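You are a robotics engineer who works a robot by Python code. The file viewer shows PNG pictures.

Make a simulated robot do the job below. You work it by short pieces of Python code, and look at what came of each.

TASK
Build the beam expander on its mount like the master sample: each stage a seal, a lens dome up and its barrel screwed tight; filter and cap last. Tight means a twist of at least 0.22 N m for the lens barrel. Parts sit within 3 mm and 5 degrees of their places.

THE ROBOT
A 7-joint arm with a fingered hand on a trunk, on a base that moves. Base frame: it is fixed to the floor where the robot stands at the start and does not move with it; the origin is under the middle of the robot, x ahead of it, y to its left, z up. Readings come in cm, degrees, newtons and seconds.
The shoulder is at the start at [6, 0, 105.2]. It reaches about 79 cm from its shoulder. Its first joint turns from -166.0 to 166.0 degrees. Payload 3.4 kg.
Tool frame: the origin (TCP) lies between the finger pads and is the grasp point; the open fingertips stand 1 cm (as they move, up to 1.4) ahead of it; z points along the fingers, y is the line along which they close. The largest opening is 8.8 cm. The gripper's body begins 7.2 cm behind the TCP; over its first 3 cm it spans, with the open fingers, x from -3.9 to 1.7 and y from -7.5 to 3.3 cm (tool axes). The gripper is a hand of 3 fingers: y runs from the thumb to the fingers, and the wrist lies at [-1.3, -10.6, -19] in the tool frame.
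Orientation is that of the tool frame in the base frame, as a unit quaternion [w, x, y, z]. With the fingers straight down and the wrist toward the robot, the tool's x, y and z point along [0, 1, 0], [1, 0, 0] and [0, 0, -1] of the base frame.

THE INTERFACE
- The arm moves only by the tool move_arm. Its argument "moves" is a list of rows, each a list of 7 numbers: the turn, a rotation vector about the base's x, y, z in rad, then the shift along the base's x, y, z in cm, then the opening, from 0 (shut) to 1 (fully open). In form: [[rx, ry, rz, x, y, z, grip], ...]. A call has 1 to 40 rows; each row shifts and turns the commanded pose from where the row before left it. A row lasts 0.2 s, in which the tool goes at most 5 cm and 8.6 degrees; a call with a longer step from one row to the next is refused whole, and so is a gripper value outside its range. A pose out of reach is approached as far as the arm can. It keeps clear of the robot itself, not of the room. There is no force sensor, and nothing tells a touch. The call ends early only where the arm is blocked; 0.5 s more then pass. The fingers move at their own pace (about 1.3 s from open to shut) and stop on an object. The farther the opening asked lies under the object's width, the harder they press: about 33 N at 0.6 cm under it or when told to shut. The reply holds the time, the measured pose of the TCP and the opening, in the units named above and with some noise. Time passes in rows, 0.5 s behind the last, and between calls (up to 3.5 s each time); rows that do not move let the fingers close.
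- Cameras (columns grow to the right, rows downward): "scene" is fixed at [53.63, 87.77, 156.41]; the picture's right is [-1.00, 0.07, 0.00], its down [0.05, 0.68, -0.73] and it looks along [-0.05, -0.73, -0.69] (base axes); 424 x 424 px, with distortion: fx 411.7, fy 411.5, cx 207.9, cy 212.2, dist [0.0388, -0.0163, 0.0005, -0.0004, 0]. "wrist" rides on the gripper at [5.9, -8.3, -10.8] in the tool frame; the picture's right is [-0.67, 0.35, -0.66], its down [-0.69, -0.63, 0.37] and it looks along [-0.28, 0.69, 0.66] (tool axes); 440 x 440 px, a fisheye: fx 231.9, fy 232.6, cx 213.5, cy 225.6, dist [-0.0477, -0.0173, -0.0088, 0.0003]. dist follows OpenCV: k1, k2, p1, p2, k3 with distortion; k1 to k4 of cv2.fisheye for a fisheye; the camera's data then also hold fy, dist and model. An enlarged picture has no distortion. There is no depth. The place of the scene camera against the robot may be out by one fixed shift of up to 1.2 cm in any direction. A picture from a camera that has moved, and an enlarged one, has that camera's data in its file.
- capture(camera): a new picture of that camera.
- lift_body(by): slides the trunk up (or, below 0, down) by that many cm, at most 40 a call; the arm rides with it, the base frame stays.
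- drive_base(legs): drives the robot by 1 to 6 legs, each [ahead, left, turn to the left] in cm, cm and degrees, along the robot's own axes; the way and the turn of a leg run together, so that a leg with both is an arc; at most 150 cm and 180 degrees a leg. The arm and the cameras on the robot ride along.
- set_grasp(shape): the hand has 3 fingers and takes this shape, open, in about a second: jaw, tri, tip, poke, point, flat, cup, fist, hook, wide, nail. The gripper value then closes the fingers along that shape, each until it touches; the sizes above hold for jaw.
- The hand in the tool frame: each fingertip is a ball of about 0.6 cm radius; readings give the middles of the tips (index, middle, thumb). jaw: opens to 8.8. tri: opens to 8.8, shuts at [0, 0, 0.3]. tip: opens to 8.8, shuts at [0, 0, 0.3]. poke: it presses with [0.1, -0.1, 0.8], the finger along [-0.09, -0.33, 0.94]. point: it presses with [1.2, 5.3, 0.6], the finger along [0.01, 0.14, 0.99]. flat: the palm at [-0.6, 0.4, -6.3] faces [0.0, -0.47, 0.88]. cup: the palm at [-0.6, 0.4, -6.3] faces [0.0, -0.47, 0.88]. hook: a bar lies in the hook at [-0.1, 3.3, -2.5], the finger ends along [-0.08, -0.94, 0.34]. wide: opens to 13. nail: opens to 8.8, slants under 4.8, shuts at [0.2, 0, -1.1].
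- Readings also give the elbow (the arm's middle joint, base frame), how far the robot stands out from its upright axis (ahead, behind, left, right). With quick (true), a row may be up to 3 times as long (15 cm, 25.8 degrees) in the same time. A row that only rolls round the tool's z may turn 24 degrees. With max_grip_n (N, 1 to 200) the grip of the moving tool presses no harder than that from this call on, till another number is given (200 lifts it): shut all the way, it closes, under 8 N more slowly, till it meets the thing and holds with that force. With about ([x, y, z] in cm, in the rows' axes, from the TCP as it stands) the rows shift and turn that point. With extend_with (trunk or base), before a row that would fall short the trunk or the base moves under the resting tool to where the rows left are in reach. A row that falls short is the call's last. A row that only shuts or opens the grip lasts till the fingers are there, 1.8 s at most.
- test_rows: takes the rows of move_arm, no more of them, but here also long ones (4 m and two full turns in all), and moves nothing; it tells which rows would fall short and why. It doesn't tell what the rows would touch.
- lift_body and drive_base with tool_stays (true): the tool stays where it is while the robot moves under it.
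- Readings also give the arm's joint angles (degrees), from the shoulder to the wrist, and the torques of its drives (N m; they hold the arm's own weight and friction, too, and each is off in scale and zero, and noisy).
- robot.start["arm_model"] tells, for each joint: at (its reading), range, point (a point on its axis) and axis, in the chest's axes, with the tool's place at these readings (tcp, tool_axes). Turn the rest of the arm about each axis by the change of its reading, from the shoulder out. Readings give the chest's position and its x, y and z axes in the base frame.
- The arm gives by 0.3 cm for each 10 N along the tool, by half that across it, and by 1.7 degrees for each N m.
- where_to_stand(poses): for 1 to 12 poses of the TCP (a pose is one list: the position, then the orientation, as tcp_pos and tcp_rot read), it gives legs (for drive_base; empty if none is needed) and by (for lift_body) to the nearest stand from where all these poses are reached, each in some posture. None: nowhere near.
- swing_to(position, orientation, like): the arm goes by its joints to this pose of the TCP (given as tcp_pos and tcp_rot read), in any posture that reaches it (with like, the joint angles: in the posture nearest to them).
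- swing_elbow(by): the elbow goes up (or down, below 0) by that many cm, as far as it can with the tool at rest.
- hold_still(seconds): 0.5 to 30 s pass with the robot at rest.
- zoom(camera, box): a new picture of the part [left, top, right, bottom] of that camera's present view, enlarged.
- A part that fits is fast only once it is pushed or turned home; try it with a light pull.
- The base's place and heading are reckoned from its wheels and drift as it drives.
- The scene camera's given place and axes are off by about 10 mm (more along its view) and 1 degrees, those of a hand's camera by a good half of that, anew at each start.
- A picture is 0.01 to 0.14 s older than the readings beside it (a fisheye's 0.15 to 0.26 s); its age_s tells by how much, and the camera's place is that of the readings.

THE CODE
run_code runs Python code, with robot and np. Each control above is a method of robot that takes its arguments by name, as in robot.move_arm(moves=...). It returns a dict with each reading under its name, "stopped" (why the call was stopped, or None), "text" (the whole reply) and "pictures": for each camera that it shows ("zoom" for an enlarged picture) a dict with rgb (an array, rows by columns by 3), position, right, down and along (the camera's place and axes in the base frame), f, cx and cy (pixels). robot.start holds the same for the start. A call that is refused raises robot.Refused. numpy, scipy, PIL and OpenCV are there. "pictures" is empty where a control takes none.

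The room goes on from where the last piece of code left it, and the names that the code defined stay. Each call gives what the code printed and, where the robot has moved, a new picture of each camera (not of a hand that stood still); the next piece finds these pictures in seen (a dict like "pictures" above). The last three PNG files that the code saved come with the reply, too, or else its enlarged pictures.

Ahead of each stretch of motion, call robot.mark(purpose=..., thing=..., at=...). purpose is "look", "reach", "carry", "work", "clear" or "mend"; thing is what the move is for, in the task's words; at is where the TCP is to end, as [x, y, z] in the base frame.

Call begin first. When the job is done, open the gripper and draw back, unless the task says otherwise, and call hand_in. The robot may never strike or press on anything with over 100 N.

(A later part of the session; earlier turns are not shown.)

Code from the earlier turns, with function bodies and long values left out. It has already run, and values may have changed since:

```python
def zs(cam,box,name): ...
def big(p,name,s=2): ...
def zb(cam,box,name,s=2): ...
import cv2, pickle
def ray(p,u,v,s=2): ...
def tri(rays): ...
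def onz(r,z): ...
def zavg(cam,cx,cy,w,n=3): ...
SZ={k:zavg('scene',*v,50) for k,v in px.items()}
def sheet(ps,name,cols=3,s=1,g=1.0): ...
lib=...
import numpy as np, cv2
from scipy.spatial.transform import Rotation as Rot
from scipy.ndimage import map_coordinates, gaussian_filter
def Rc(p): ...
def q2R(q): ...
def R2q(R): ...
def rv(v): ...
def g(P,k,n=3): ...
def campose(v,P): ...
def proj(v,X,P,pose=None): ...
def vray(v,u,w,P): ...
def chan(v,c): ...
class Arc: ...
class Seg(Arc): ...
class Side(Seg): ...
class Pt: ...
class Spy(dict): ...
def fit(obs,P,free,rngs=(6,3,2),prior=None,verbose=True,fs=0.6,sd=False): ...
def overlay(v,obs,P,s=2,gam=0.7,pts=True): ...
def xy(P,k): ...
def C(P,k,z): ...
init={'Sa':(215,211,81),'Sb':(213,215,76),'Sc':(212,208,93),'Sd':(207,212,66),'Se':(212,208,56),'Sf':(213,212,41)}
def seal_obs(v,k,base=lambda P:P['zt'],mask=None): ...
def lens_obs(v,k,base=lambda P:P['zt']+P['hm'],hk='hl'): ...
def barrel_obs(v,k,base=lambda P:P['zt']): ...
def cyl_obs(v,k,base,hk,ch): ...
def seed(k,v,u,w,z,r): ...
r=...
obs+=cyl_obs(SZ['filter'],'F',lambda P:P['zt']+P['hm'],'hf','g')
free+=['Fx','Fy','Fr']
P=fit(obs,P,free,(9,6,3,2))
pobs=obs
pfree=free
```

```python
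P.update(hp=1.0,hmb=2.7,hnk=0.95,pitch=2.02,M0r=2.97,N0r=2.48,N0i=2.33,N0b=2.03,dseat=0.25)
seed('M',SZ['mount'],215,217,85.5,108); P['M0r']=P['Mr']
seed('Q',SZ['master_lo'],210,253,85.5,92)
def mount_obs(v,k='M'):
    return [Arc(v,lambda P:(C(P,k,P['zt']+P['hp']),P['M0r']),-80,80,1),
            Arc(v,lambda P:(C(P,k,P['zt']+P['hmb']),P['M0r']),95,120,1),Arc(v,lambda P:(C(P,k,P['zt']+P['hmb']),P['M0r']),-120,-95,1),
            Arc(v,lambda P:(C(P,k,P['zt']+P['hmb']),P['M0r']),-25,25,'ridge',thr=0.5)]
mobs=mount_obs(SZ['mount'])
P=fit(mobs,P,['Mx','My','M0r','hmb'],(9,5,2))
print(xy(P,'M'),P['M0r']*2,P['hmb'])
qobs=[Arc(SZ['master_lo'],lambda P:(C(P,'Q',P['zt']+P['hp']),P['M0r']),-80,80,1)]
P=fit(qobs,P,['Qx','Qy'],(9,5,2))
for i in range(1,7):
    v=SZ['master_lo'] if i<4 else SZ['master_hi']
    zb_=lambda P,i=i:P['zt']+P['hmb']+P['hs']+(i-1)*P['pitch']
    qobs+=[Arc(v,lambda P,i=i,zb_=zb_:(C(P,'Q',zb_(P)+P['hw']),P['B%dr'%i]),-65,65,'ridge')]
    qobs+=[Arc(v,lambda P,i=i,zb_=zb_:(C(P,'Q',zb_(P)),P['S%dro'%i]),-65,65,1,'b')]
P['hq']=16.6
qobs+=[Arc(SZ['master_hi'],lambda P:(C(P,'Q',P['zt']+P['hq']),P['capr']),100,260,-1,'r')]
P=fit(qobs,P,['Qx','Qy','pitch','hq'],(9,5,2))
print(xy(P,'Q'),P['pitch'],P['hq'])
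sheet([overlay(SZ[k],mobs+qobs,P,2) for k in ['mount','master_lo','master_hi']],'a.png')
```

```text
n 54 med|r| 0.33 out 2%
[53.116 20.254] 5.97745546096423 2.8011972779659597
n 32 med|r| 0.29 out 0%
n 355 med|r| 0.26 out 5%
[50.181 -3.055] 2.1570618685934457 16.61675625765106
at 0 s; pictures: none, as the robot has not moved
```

View /workdir/runs/start0/a.png

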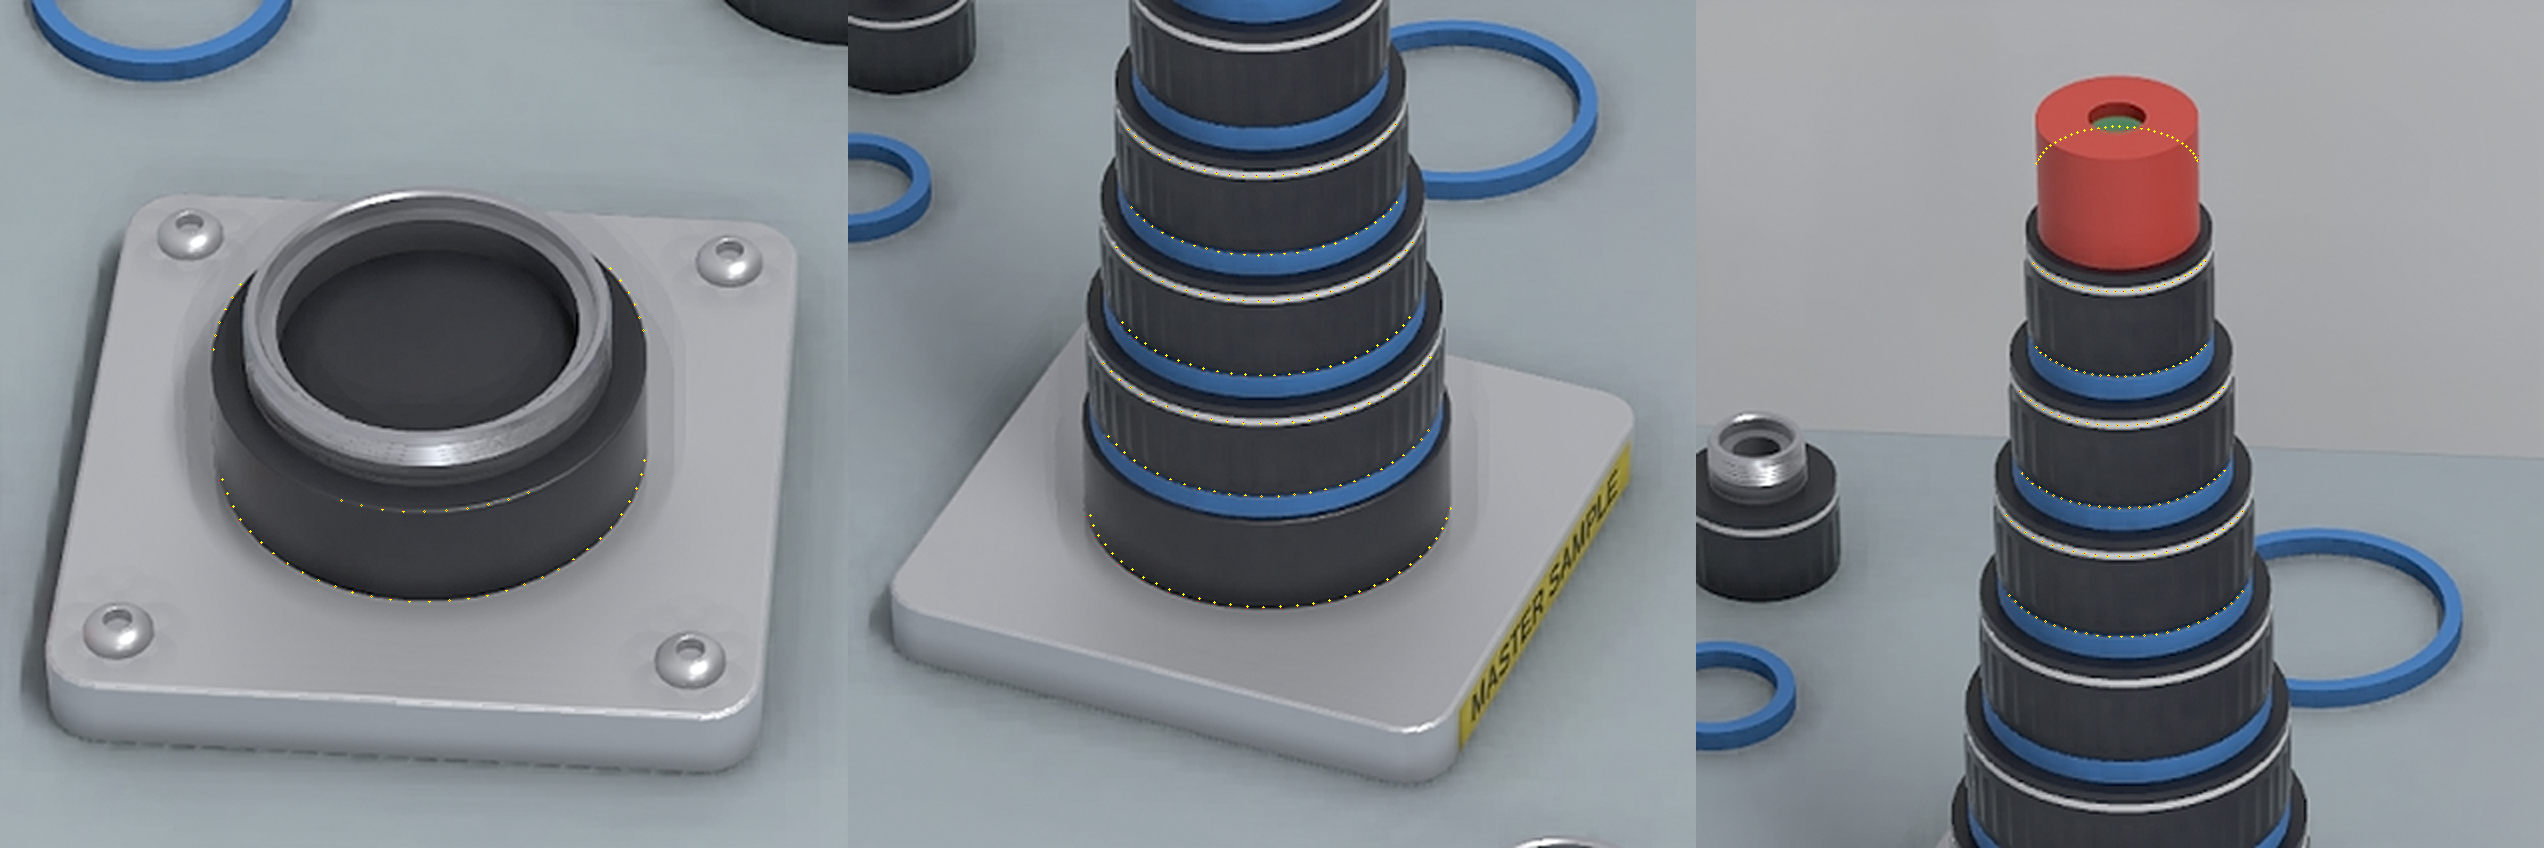

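```python
R0=q2R(robot.start['tcp_rot']);T0=np.array(robot.start['tcp_pos'])
WF=dict(robot.start['pictures']['wrist']);WF['cam']='wrist'
def wz(X,w=74,n=3,**tags):
    f=dict(robot.capture(camera='wrist')['pictures']['wrist']);f['cam']='wrist'
    u=proj(f,X,{k:v for k,v in P.items() if k.startswith('wc')})[0]
    u=np.clip(u,w/2,440-w/2)
    p=zavg('wrist',u[0],u[1],w,n);p.update(tags);return p
tips=np.array(robot.start['fingertips'])
W0={}
W0['f']=wz(T0+R0@(tips[0]+tips[1])/2,50); W0['t']=wz(T0+R0@tips[2],50)
for k in ['L1','L2','L3','L4','L5','L6','F','cap','S1','S2','S3','M','Q']:
    W0[k]=wz(C(P,k,85 if k!='Q' else 93),50 if k!='Q' else 74)
S0={'f':zavg('scene',324,182,40),'t':zavg('scene',386,178,40)}
def ball(v,fn,a0,a1,pol=0,**k):
    def f(P):
        c,r=fn(P);o,_=campose(v,P);d=o-c;D=np.linalg.norm(d);d=d/D
        return c+d*r*r/D,r*np.sqrt(1-r*r/D/D),d
    return f
def drawball(I,v,c,r,P,s):
    o,_=campose(v,P);d=o-c;D=np.linalg.norm(d);d/=D;e=np.cross(d,[0,0,1.]);e/=np.linalg.norm(e);f=np.cross(d,e)
    a=np.linspace(0,2*np.pi,40);X=c+d*r*r/D+r*np.sqrt(1-r*r/D/D)*(np.outer(np.cos(a),e)+np.outer(np.sin(a),f))
    for u in proj(v,X,P): cv2.circle(I,(int(u[0]*s),int(u[1]*s)),1,(255,255,0),-1)
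ims=[]
for v in [W0['f'],W0['t'],S0['f'],S0['t']]:
    I=overlay(v,[],P,2)
    for t in tips: drawball(I,v,T0+R0@t,0.6,P,2)
    ims.append(I)
sheet(ims,'a.png',2)
sheet([W0[k] for k in ['L1','L2','L3','L4','L5','L6','F','cap','S1','S2','S3','Q']],'b.png',4,g=0.7)
```

```text
at 0 s; pictures: a.png, b.png
```

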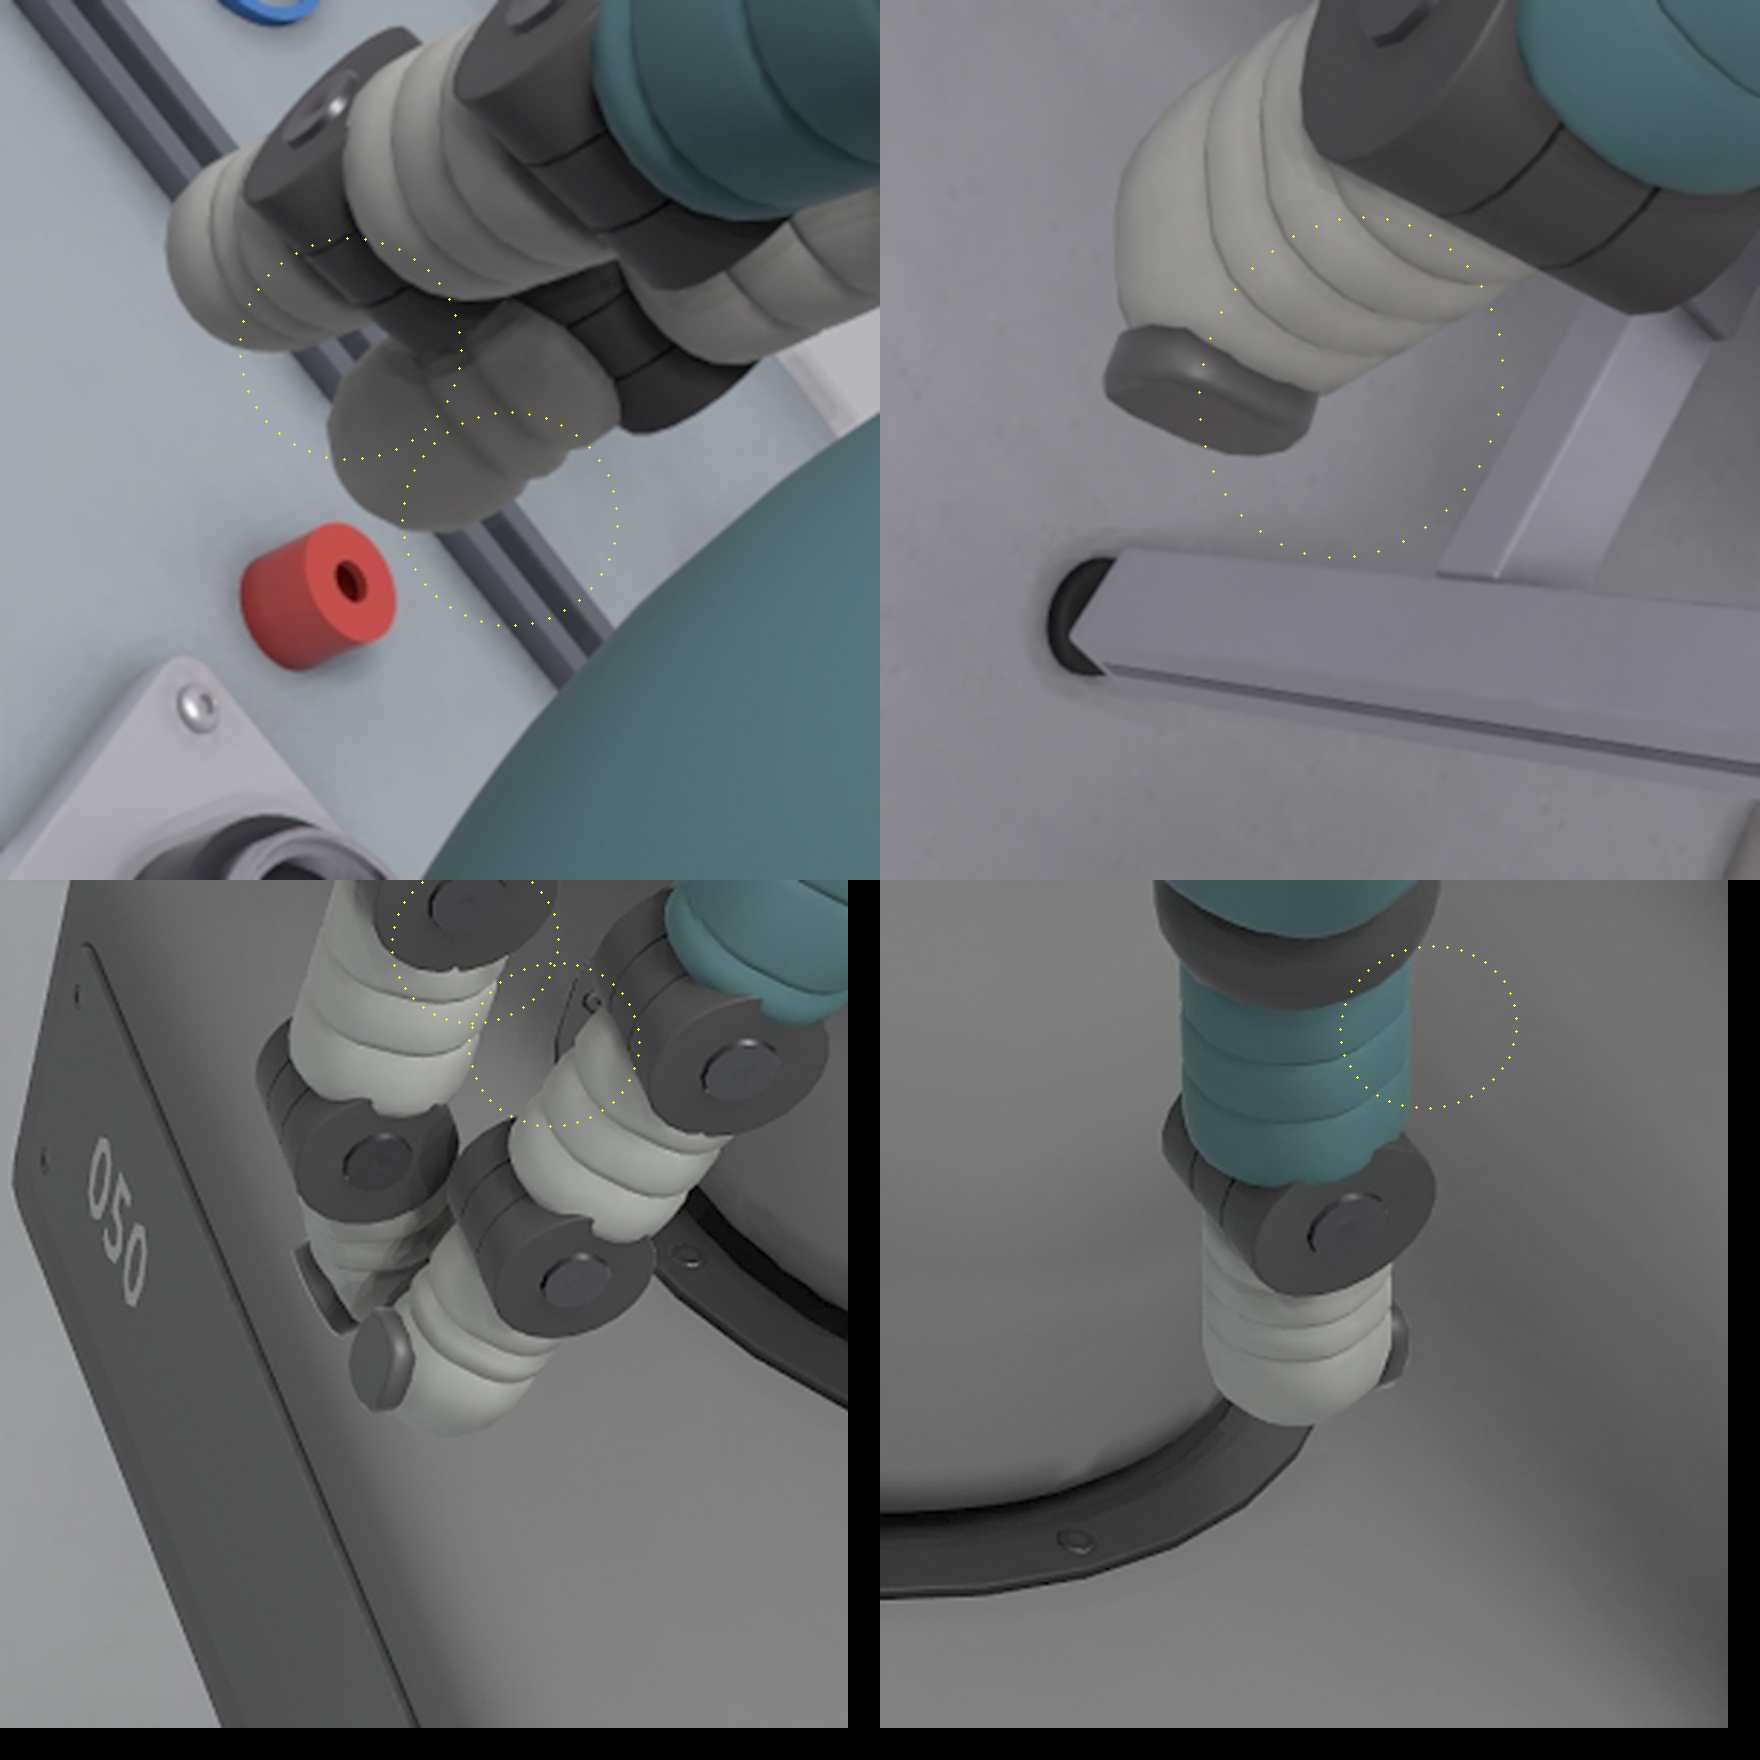

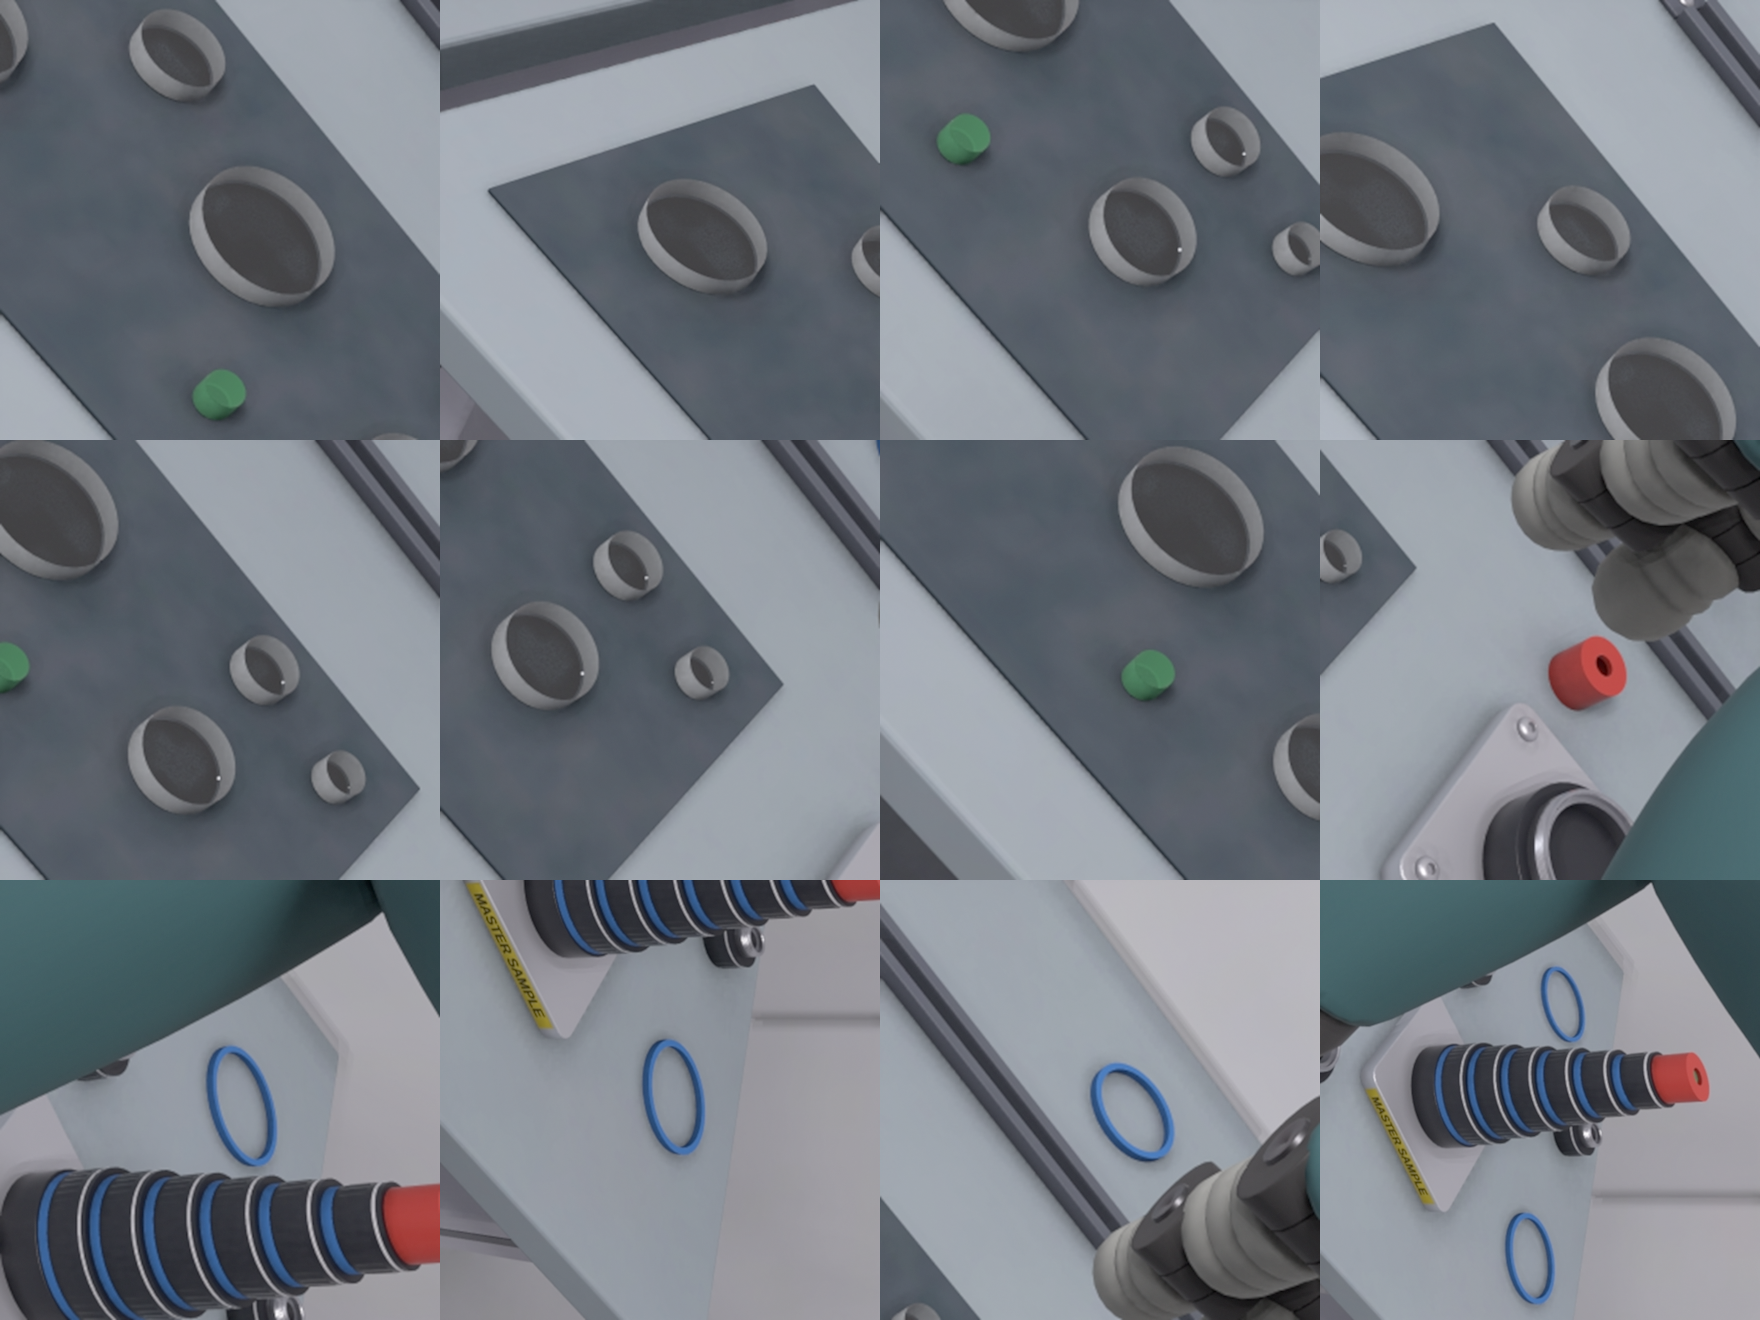

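```python
class Ball(Arc):
    """silhouette of a ball fn(P)->(c,r); angles in the picture (0 = right, 90 = down)"""
    def X(s,P,dr=0,pose=None):
        c,r=s.fn(P);r=r+dr;o,R=pose or campose(s.v,P);d=o-c;D=np.linalg.norm(d);d=d/D
        e=R[0]-d*(R[0]@d);e/=np.linalg.norm(e);f=np.cross(-d,e)
        return c+d*r*r/D+r*np.sqrt(1-r*r/D/D)*(np.outer(np.cos(s.a),e)+np.outer(np.sin(s.a),f))
tp=lambda i:(lambda P:T0+R0@(tips[i]+g(P,'tip%d_'%i)))
pts=[Pt(W0['f'],tp(0),(270/2,247/2),.3),Pt(W0['f'],tp(1),(432/2,430/2),.3),Pt(W0['t'],tp(2),(390/2,235/2),.3),
     Pt(S0['f'],tp(0),(455/2,478/2),.3),Pt(S0['f'],tp(1),(375/2,375/2),.1),Pt(S0['t'],tp(2),(417/2,458/2),.3)]
man={'L1':(262,237),'L2':(262,237),'L3':(262,231),'L4':(263,230),'L5':(265,230),'L6':(261,232),'F':(268,234),'cap':(267,232),'S1':(241,225),'S2':(233,217),'S3':(252,231)}
hh={'L':0.56,'F':0.56,'c':0.92,'S':0.17}
for k,u in man.items(): pts.append(Pt(W0[k],lambda P,k=k:C(P,k,P['zt']+hh[k[0]]),u,0.5))
sobs=[];sfree=['hs']
for i in range(1,7):
    k='S%d'%i; sobs+=seal_obs(SZ[k],k,mask=(lambda e:e[:,0]>207) if i==2 else None); sfree+=[k+s for s in ('x','y','ro','ri')]
P['hq']=17.55
P=fit(qobs,P,['hq'],(9,3))
for o in sobs+pobs+mobs+qobs: o.search(P,3)
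cam=[a+b+str(i) for a in ('sc','wc') for b in 'tr' for i in range(3)]
prior={k:(0,{'sct':1.2,'scr':1.0,'wct':0.5,'wcr':0.5}[k[:3]]/0.4) for k in cam}
prior={k:(0,{'sct':1.2,'scr':1.0,'wct':0.5,'wcr':0.5}[k[:3]]) for k in cam}
allfree=sfree+pfree+['Mx','My','M0r','hmb','Qx','Qy','pitch','hq','zt']+cam
P=fit(sobs+pobs+mobs+qobs+pts,P,allfree,(0,0,0),prior,fs=20)
print({k:round(P[k],3) for k in cam+['zt']})
for o in pts: print(o.res(P)/o.w,end=' ')
```

```text
n 376 med|r| 0.26 out 3%
n 2185 med|r| 0.09 out 0%
{'sct0': 0.235, 'sct1': -1.046, 'sct2': -1.418, 'scr0': -0.969, 'scr1': -0.07, 'scr2': 0.087, 'wct0': 0.338, 'wct1': 0.325, 'wct2': -0.211, 'wcr0': 0.676, 'wcr1': -0.253, 'wcr2': 0.087, 'zt': 85.36}
[1.353 2.966] [-0.071 -3.526] [-0.657  0.492] [-0.742 -1.211] [ 1.192 -0.662] [0.435 1.631] [ 0.676 -0.885] [ 1.734 -0.581] [-0.088  0.157] [0.496 0.586] [-1.135  0.389] [-0.406  0.951] [-1.074  0.156] [-1.338 -0.957] [0.337 0.479] [ 1.164 -0.595] [-0.215  0.121]
at 0 s; pictures: none, as the robot has not moved
```

```python
wobs=[]
for k in ['L1','L2','L3','L4','L5','L6']: wobs+=lens_obs(W0[k],k)
for k in ['S1','S2','S3']: wobs+=seal_obs(W0[k],k)
wobs+=cyl_obs(W0['cap'],'cap',lambda P:P['zt'],'hc','r')+cyl_obs(W0['F'],'F',lambda P:P['zt']+P['hm'],'hf','g')
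for i in range(1,7):
    zb_=lambda P,i=i:P['zt']+P['hmb']+P['hs']+(i-1)*P['pitch']
    wobs+=[Arc(W0['Q'],lambda P,i=i,zb_=zb_:(C(P,'Q',zb_(P)+P['hw']),P['B%dr'%i]),-55,55,'ridge')]
wobs+=[Arc(W0['Q'],lambda P:(C(P,'Q',P['zt']+P['hq']),P['capr']),100,260,-1,'r')]
P['rtip']=0.6;P['rthumb']=0.65
tb=lambda i:(lambda P:(T0+R0@(tips[i]+g(P,'tip%d_'%i)),P['rtip' if i<2 else 'rthumb']))
bobs=[Ball(W0['f'],tb(0),90,230,0,thr=.5),Ball(W0['f'],tb(1),60,220,0,thr=.5),Ball(W0['t'],tb(2),150,220,-1,thr=.5),
      Ball(S0['f'],tb(0),20,110,-1,thr=.5),Ball(S0['t'],tb(2),40,170,-1,thr=.5)]
for o in bobs: o.w=0.3
tipf=['tip%d_%d'%(i,j) for i in range(3) for j in range(3)]
prior.update({k:(0,0.04) for k in tipf})
P=fit(sobs+pobs+mobs+qobs+wobs+bobs,P,allfree+['rtip','rthumb','hp']+tipf,(5,3,2,2),prior,sd=True)
print({k:(round(P[k],3),round(P['_sd'][k],3)) for k in cam+['zt','rtip','rthumb','hp','hs','hl','hb','hw','hc','hf','hmb','pitch','hq']})
names=['M','Q']+[a+str(i) for a in 'SLB' for i in range(1,7)]+['F','cap']
for k in names: print(k,xy(P,k),round(2*P.get(k+'ro',P.get(k+'r',0)),3),round(2*P.get(k+'ri',0),3))
sheet([overlay(v,bobs+wobs,P,1.5) for v in [W0['f'],W0['t'],S0['f'],S0['t'],W0['Q'],W0['L1']]],'a.png',3)
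```

```text
n 3421 med|r| 0.14 out 1%
{'sct0': (0.459, 0.28), 'sct1': (-0.952, 0.087), 'sct2': (-1.48, 0.378), 'scr0': (-1.055, 0.033), 'scr1': (0.116, 0.187), 'scr2': (0.085, 0.172), 'wct0': (0.322, 0.038), 'wct1': (0.312, 0.056), 'wct2': (-0.256, 0.085), 'wcr0': (0.696, 0.169), 'wcr1': (-0.298, 0.094), 'wcr2': (0.192, 0.168), 'zt': (85.297, 0.194), 'rtip': (0.579, 0.015), 'rthumb': (0.626, 0.027), 'hp': (1.104, 0.025), 'hs': (0.39, 0.008), 'hl': (0.932, 0.007), 'hb': (1.79, 0.018), 'hw': (1.507, 0.01), 'hc': (1.828, 0.021), 'hf': (0.911, 0.017), 'hmb': (2.946, 0.027), 'pitch': (2.21, 0.013), 'hq': (18.073, 0.105)}
M [52.78  17.418] 6.057 0
Q [49.806 -7.085] 6.03 0
S1 [ 66.183 -21.007] 5.923 5.328
S2 [ 45.784 -19.917] 5.299 4.714
S3 [76.226 27.845] 4.712 4.112
S4 [56.657  6.109] 4.114 3.51
S5 [69.842  0.465] 3.517 2.913
S6 [ 56.912 -18.129] 2.911 2.311
L1 [56.524 44.01 ] 4.712 0
L2 [53.84  54.543] 4.105 0
L3 [52.765 35.356] 3.51 0
L4 [59.621 50.044] 2.907 0
L5 [58.355 35.024] 2.301 0
L6 [57.168 30.581] 1.698 0
B1 [74.034 18.059] 5.9 0
B2 [71.603 -7.637] 5.303 0
B3 [45.837  5.73 ] 4.697 0
B4 [73.109  7.625] 4.103 0
B5 [60.931 -7.853] 3.498 0
B6 [ 56.016 -22.815] 2.895 0
F [50.482 41.501] 1.299 0
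cap [62.024 19.394] 2.548 0
at 0 s; pictures: a.png
```

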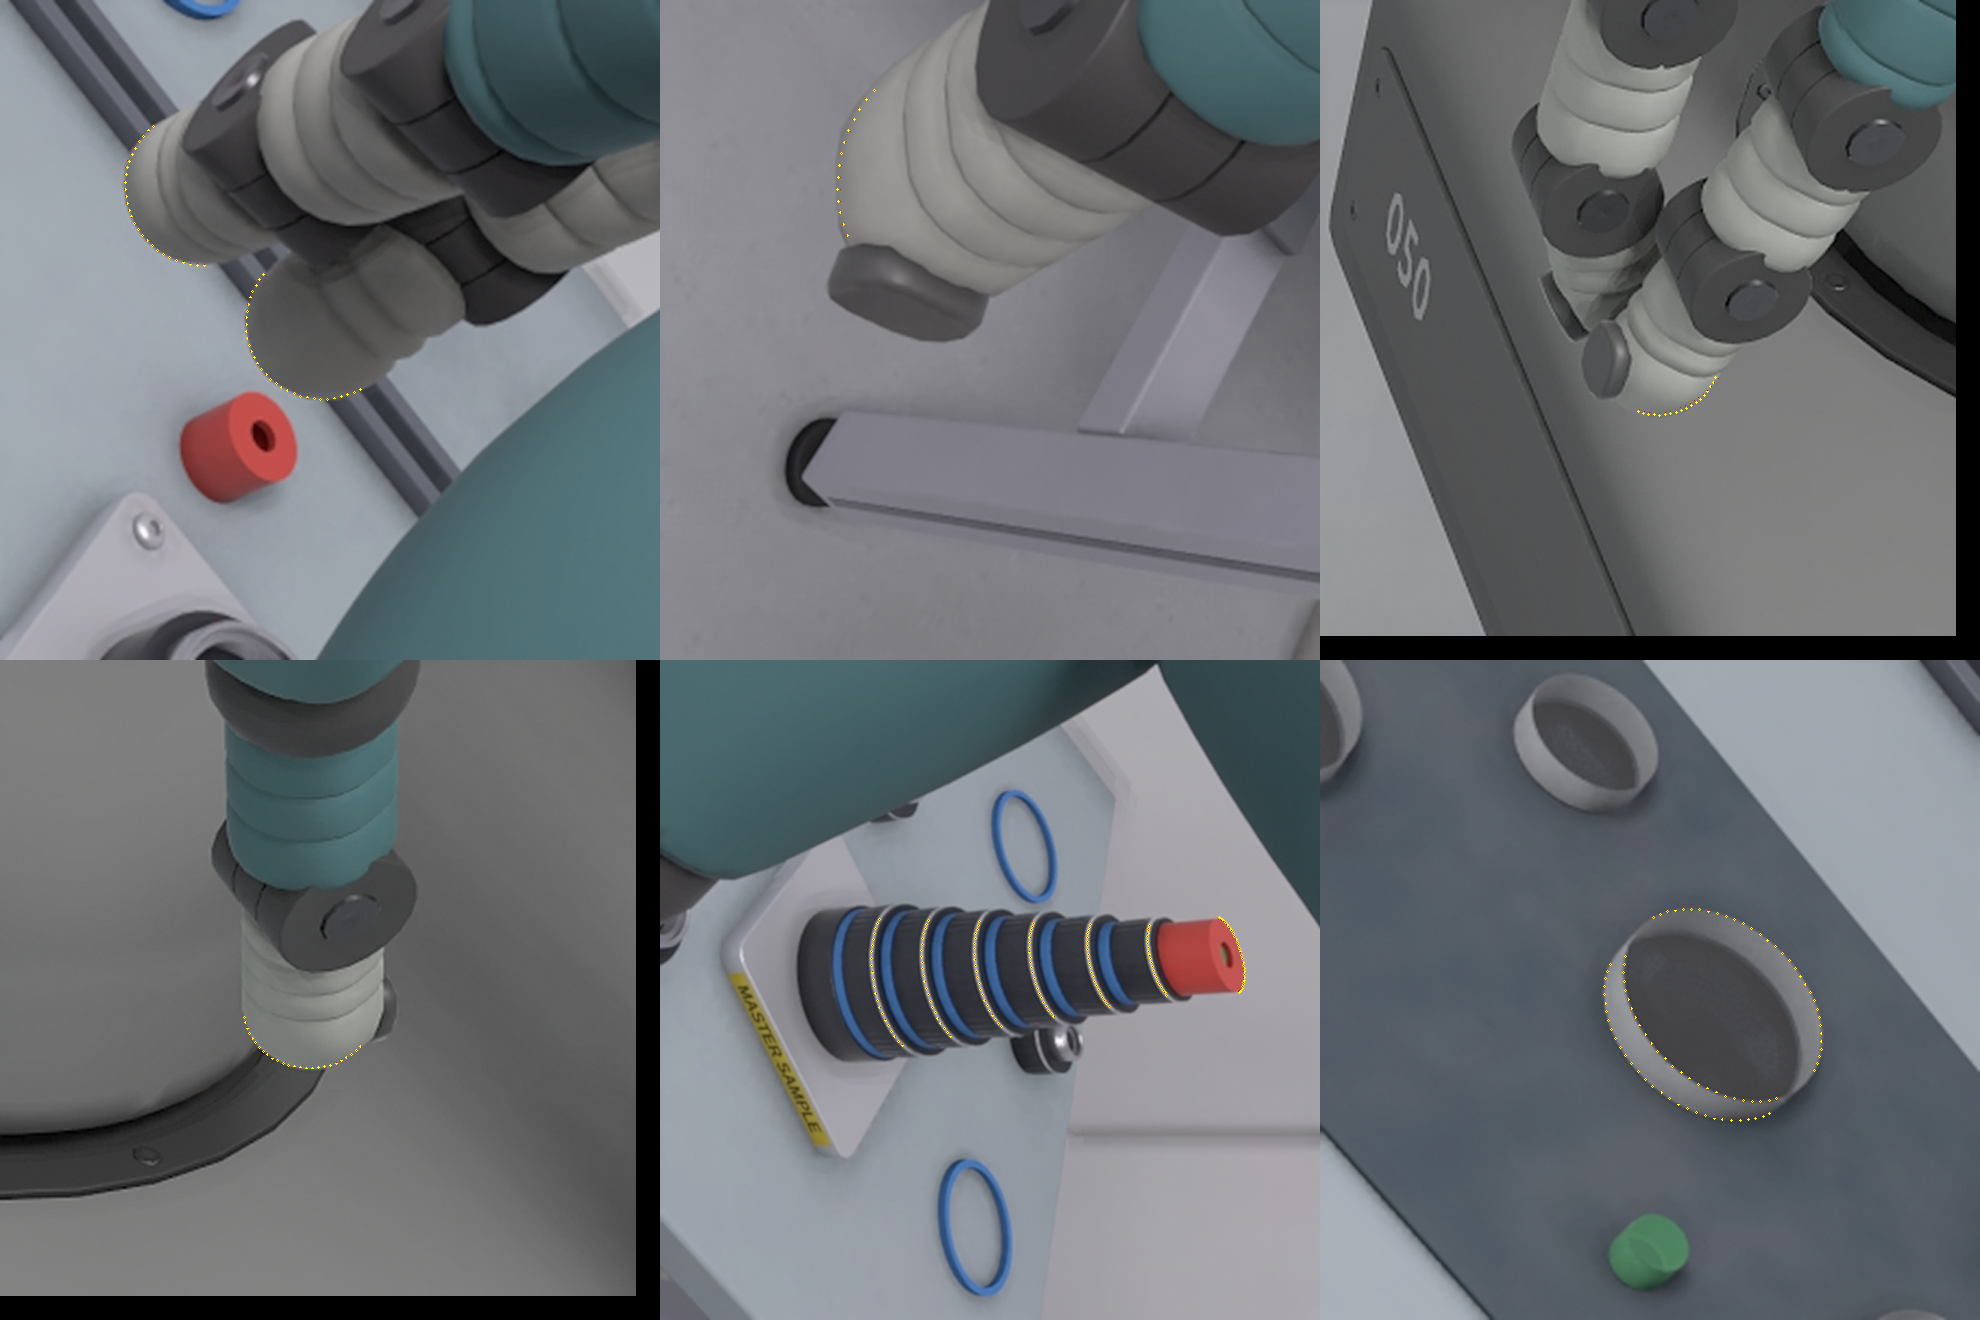

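```python
pickle.dump(P,open('P0.pkl','wb'))
def profile_view(v,k,z0,P,ang=180,rs=(0,3.2),zs=(0,1.4)):
    pass
# unwarp: sample the picture on horizontal planes and view edges by radius
v=SZ['mount']
def planeview(v,c,z,P,half=3.2,n=640):
    t=np.linspace(-half,half,n);gx,gy=np.meshgrid(t,t)
    X=np.c_[c[0]-gx.ravel(),c[1]+gy.ravel(),np.full(n*n,z)]
    u=proj(v,X,P)-0.5
    I=cv2.remap(np.asarray(v['rgb'],np.float32),u[:,0].reshape(n,n).astype(np.float32),u[:,1].reshape(n,n).astype(np.float32),cv2.INTER_CUBIC)
    return I
P.update(hnk=1.0,N0r=2.56,N0i=2.41,N0b=2.1,dseat=0.3)
zs0=lambda P:P['zt']+P['hmb']
nobs=[Arc(v,lambda P:(C(P,'M',zs0(P)+P['hnk']-P['dseat']),P['N0b']),120,240,1),
      Arc(v,lambda P:(C(P,'M',zs0(P)+P['hnk']),P['N0i']),-30,30,1),
      Arc(v,lambda P:(C(P,'M',zs0(P)+P['hnk']),P['N0r']),105,135,-1),Arc(v,lambda P:(C(P,'M',zs0(P)+P['hnk']),P['N0r']),225,255,-1),
      Arc(v,lambda P:(C(P,'M',zs0(P)+P['hnk']-P['dseat']),P['N0i']),120,240,0),
      Arc(v,lambda P:(C(P,'M',zs0(P)+P['hnk']),P['N0i']),120,240,0)]
for o in nobs:o.search(P,2)
I=overlay(v,nobs,P,5,pts=False)[400:1400,500:1700]
I2=overlay(v,[],P,5)[400:1400,500:1700]
sheet([I,I2],'a.png',2)
```

```text
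at 0 s; pictures: none, as the robot has not moved
```

View /workdir/runs/start0/a.png

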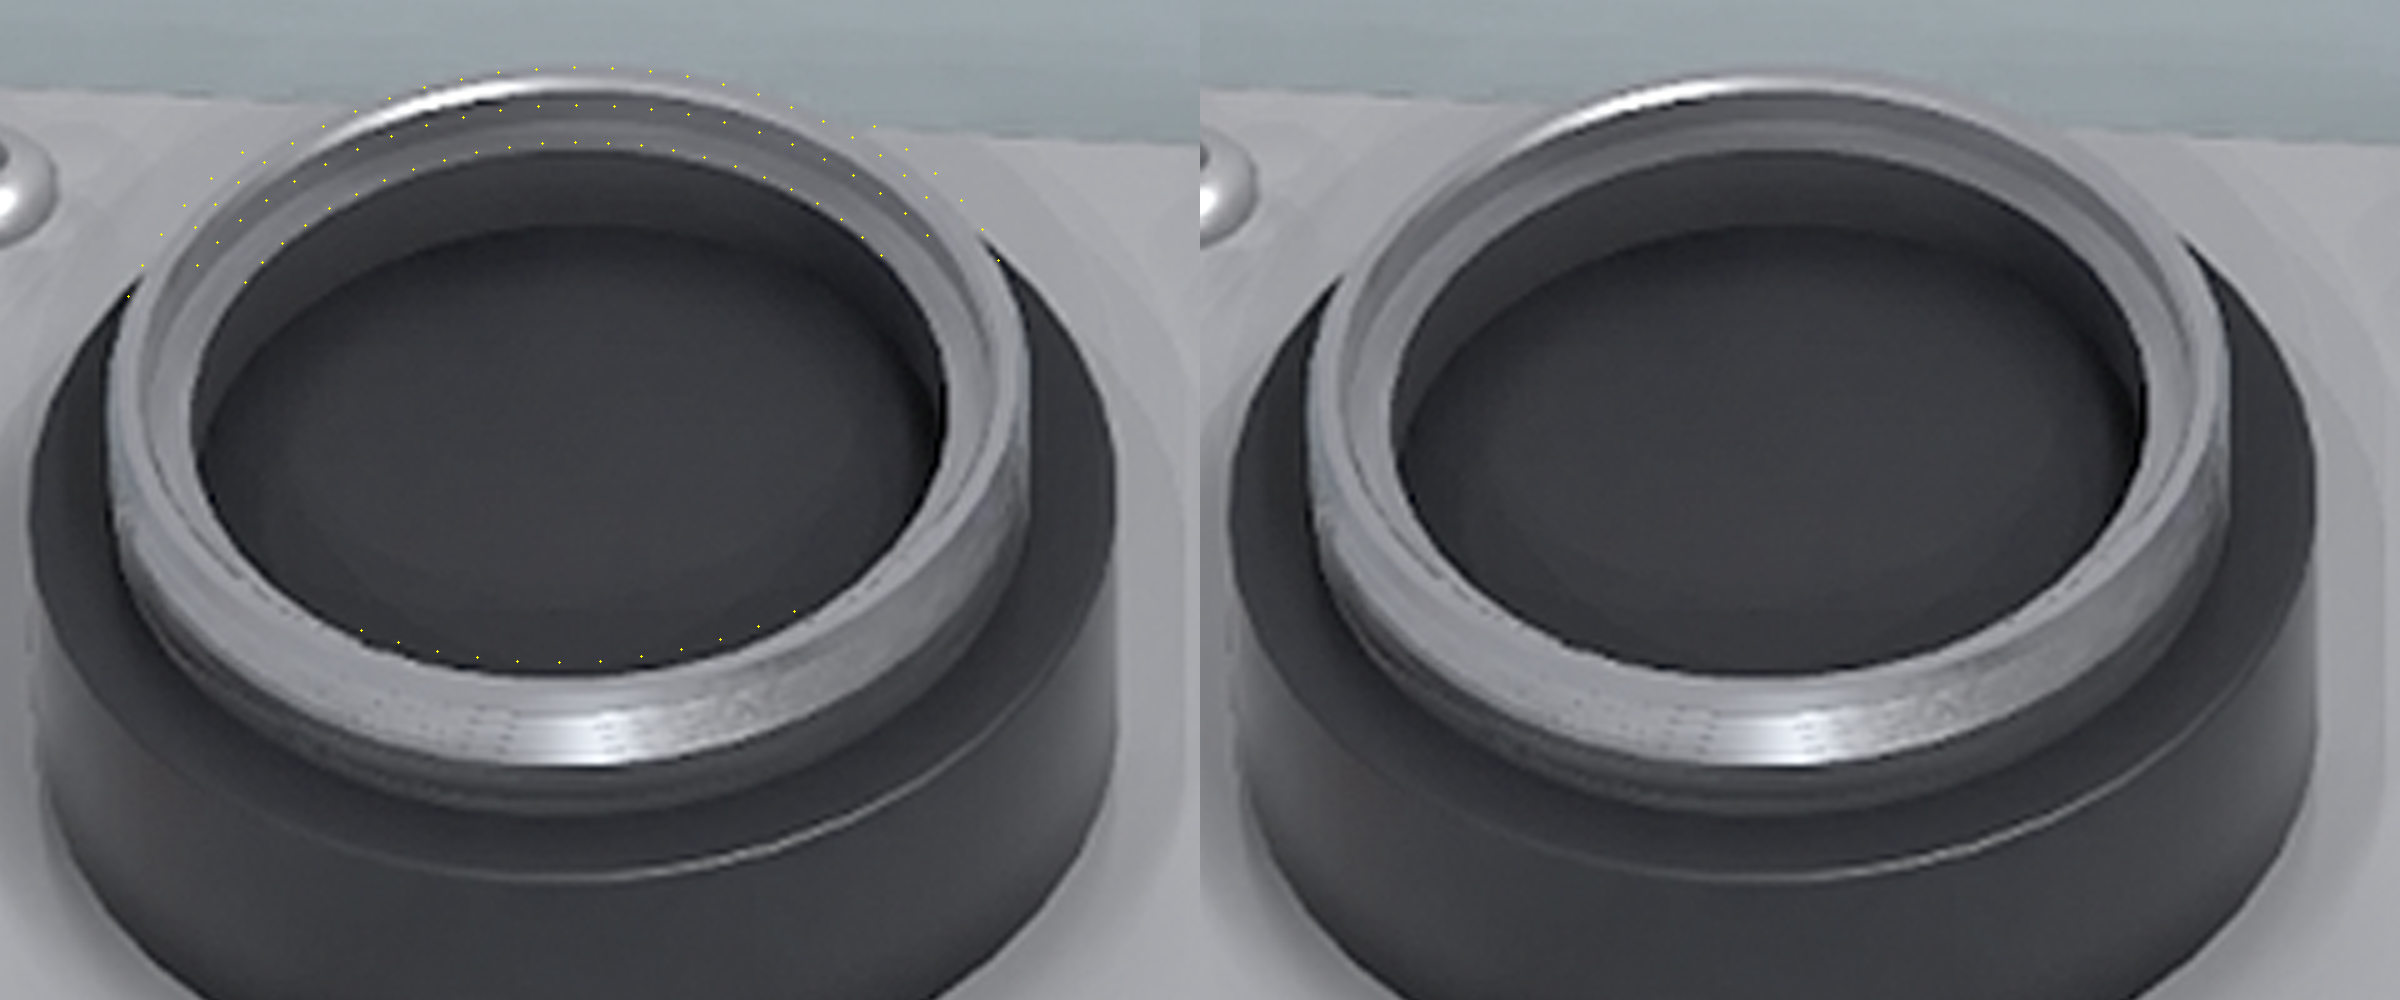

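```python
P.update(hnk=0.85,N0r=2.54,N0i=2.38,N0b=2.08,dseat=0.22)
def neck_obs(v,k,zs,dr):
    return [Arc(v,lambda P:(C(P,k,zs(P)+P['hnk']-P['dseat']),P['N0b']-dr),100,260,1),
      Arc(v,lambda P:(C(P,k,zs(P)+P['hnk']),P['N0i']-dr),-25,25,1),
      Side(v,lambda P:(C(P,k,zs(P)+0.45),C(P,k,zs(P)+0.75),P['N0r']-dr),1,-1),Side(v,lambda P:(C(P,k,zs(P)+0.45),C(P,k,zs(P)+0.75),P['N0r']-dr),-1,-1),
      Arc(v,lambda P:(C(P,k,zs(P)+P['hnk']-P['dseat']),P['N0i']-dr),120,240,-1,thr=.5),
      Arc(v,lambda P:(C(P,k,zs(P)+P['hnk']),P['N0i']-dr),120,240,1)]
nf=['hnk','N0r','N0i','N0b','dseat']
nobs=neck_obs(SZ['mount'],'M',zs0,0)
Pn=fit(nobs,P,nf,(3,2,1.5));print({k:round(Pn[k],3) for k in nf})
ims=[overlay(SZ['mount'],nobs,Pn,4)[300:1100,400:1300]]
for i in (1,3,6):
    k='B%d'%i; dr=0.3*i if i<6 else 1.7
    ob=neck_obs(SZ[k],k,lambda P:P['zt']+P['hb'],dr)
    P2=fit(ob,Pn,nf,(3,2,1.5));print(k,{k:round(P2[k]-(dr if k[0]=='N' else 0),3) for k in nf})
    ims.append(overlay(SZ[k],ob,P2,4)[400:1200,400:1300])
sheet(ims,'a.png',2)
robot.zoom(camera='scene',box=[0,0,424,424]) and None
```

```text
n 108 med|r| 0.06 out 0%
{'hnk': 0.846, 'N0r': 2.61, 'N0i': 2.381, 'N0b': 2.148, 'dseat': 0.247}
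n 85 med|r| 0.08 out 1%
B1 {'hnk': 0.848, 'N0r': 2.308, 'N0i': 2.082, 'N0b': 1.864, 'dseat': 0.247}
n 100 med|r| 0.07 out 0%
B3 {'hnk': 0.854, 'N0r': 1.711, 'N0i': 1.477, 'N0b': 1.249, 'dseat': 0.249}
n 110 med|r| 0.06 out 0%
B6 {'hnk': 0.855, 'N0r': 0.904, 'N0i': 0.667, 'N0b': 0.431, 'dseat': 0.247}
at 0 s; pictures: a.png
```

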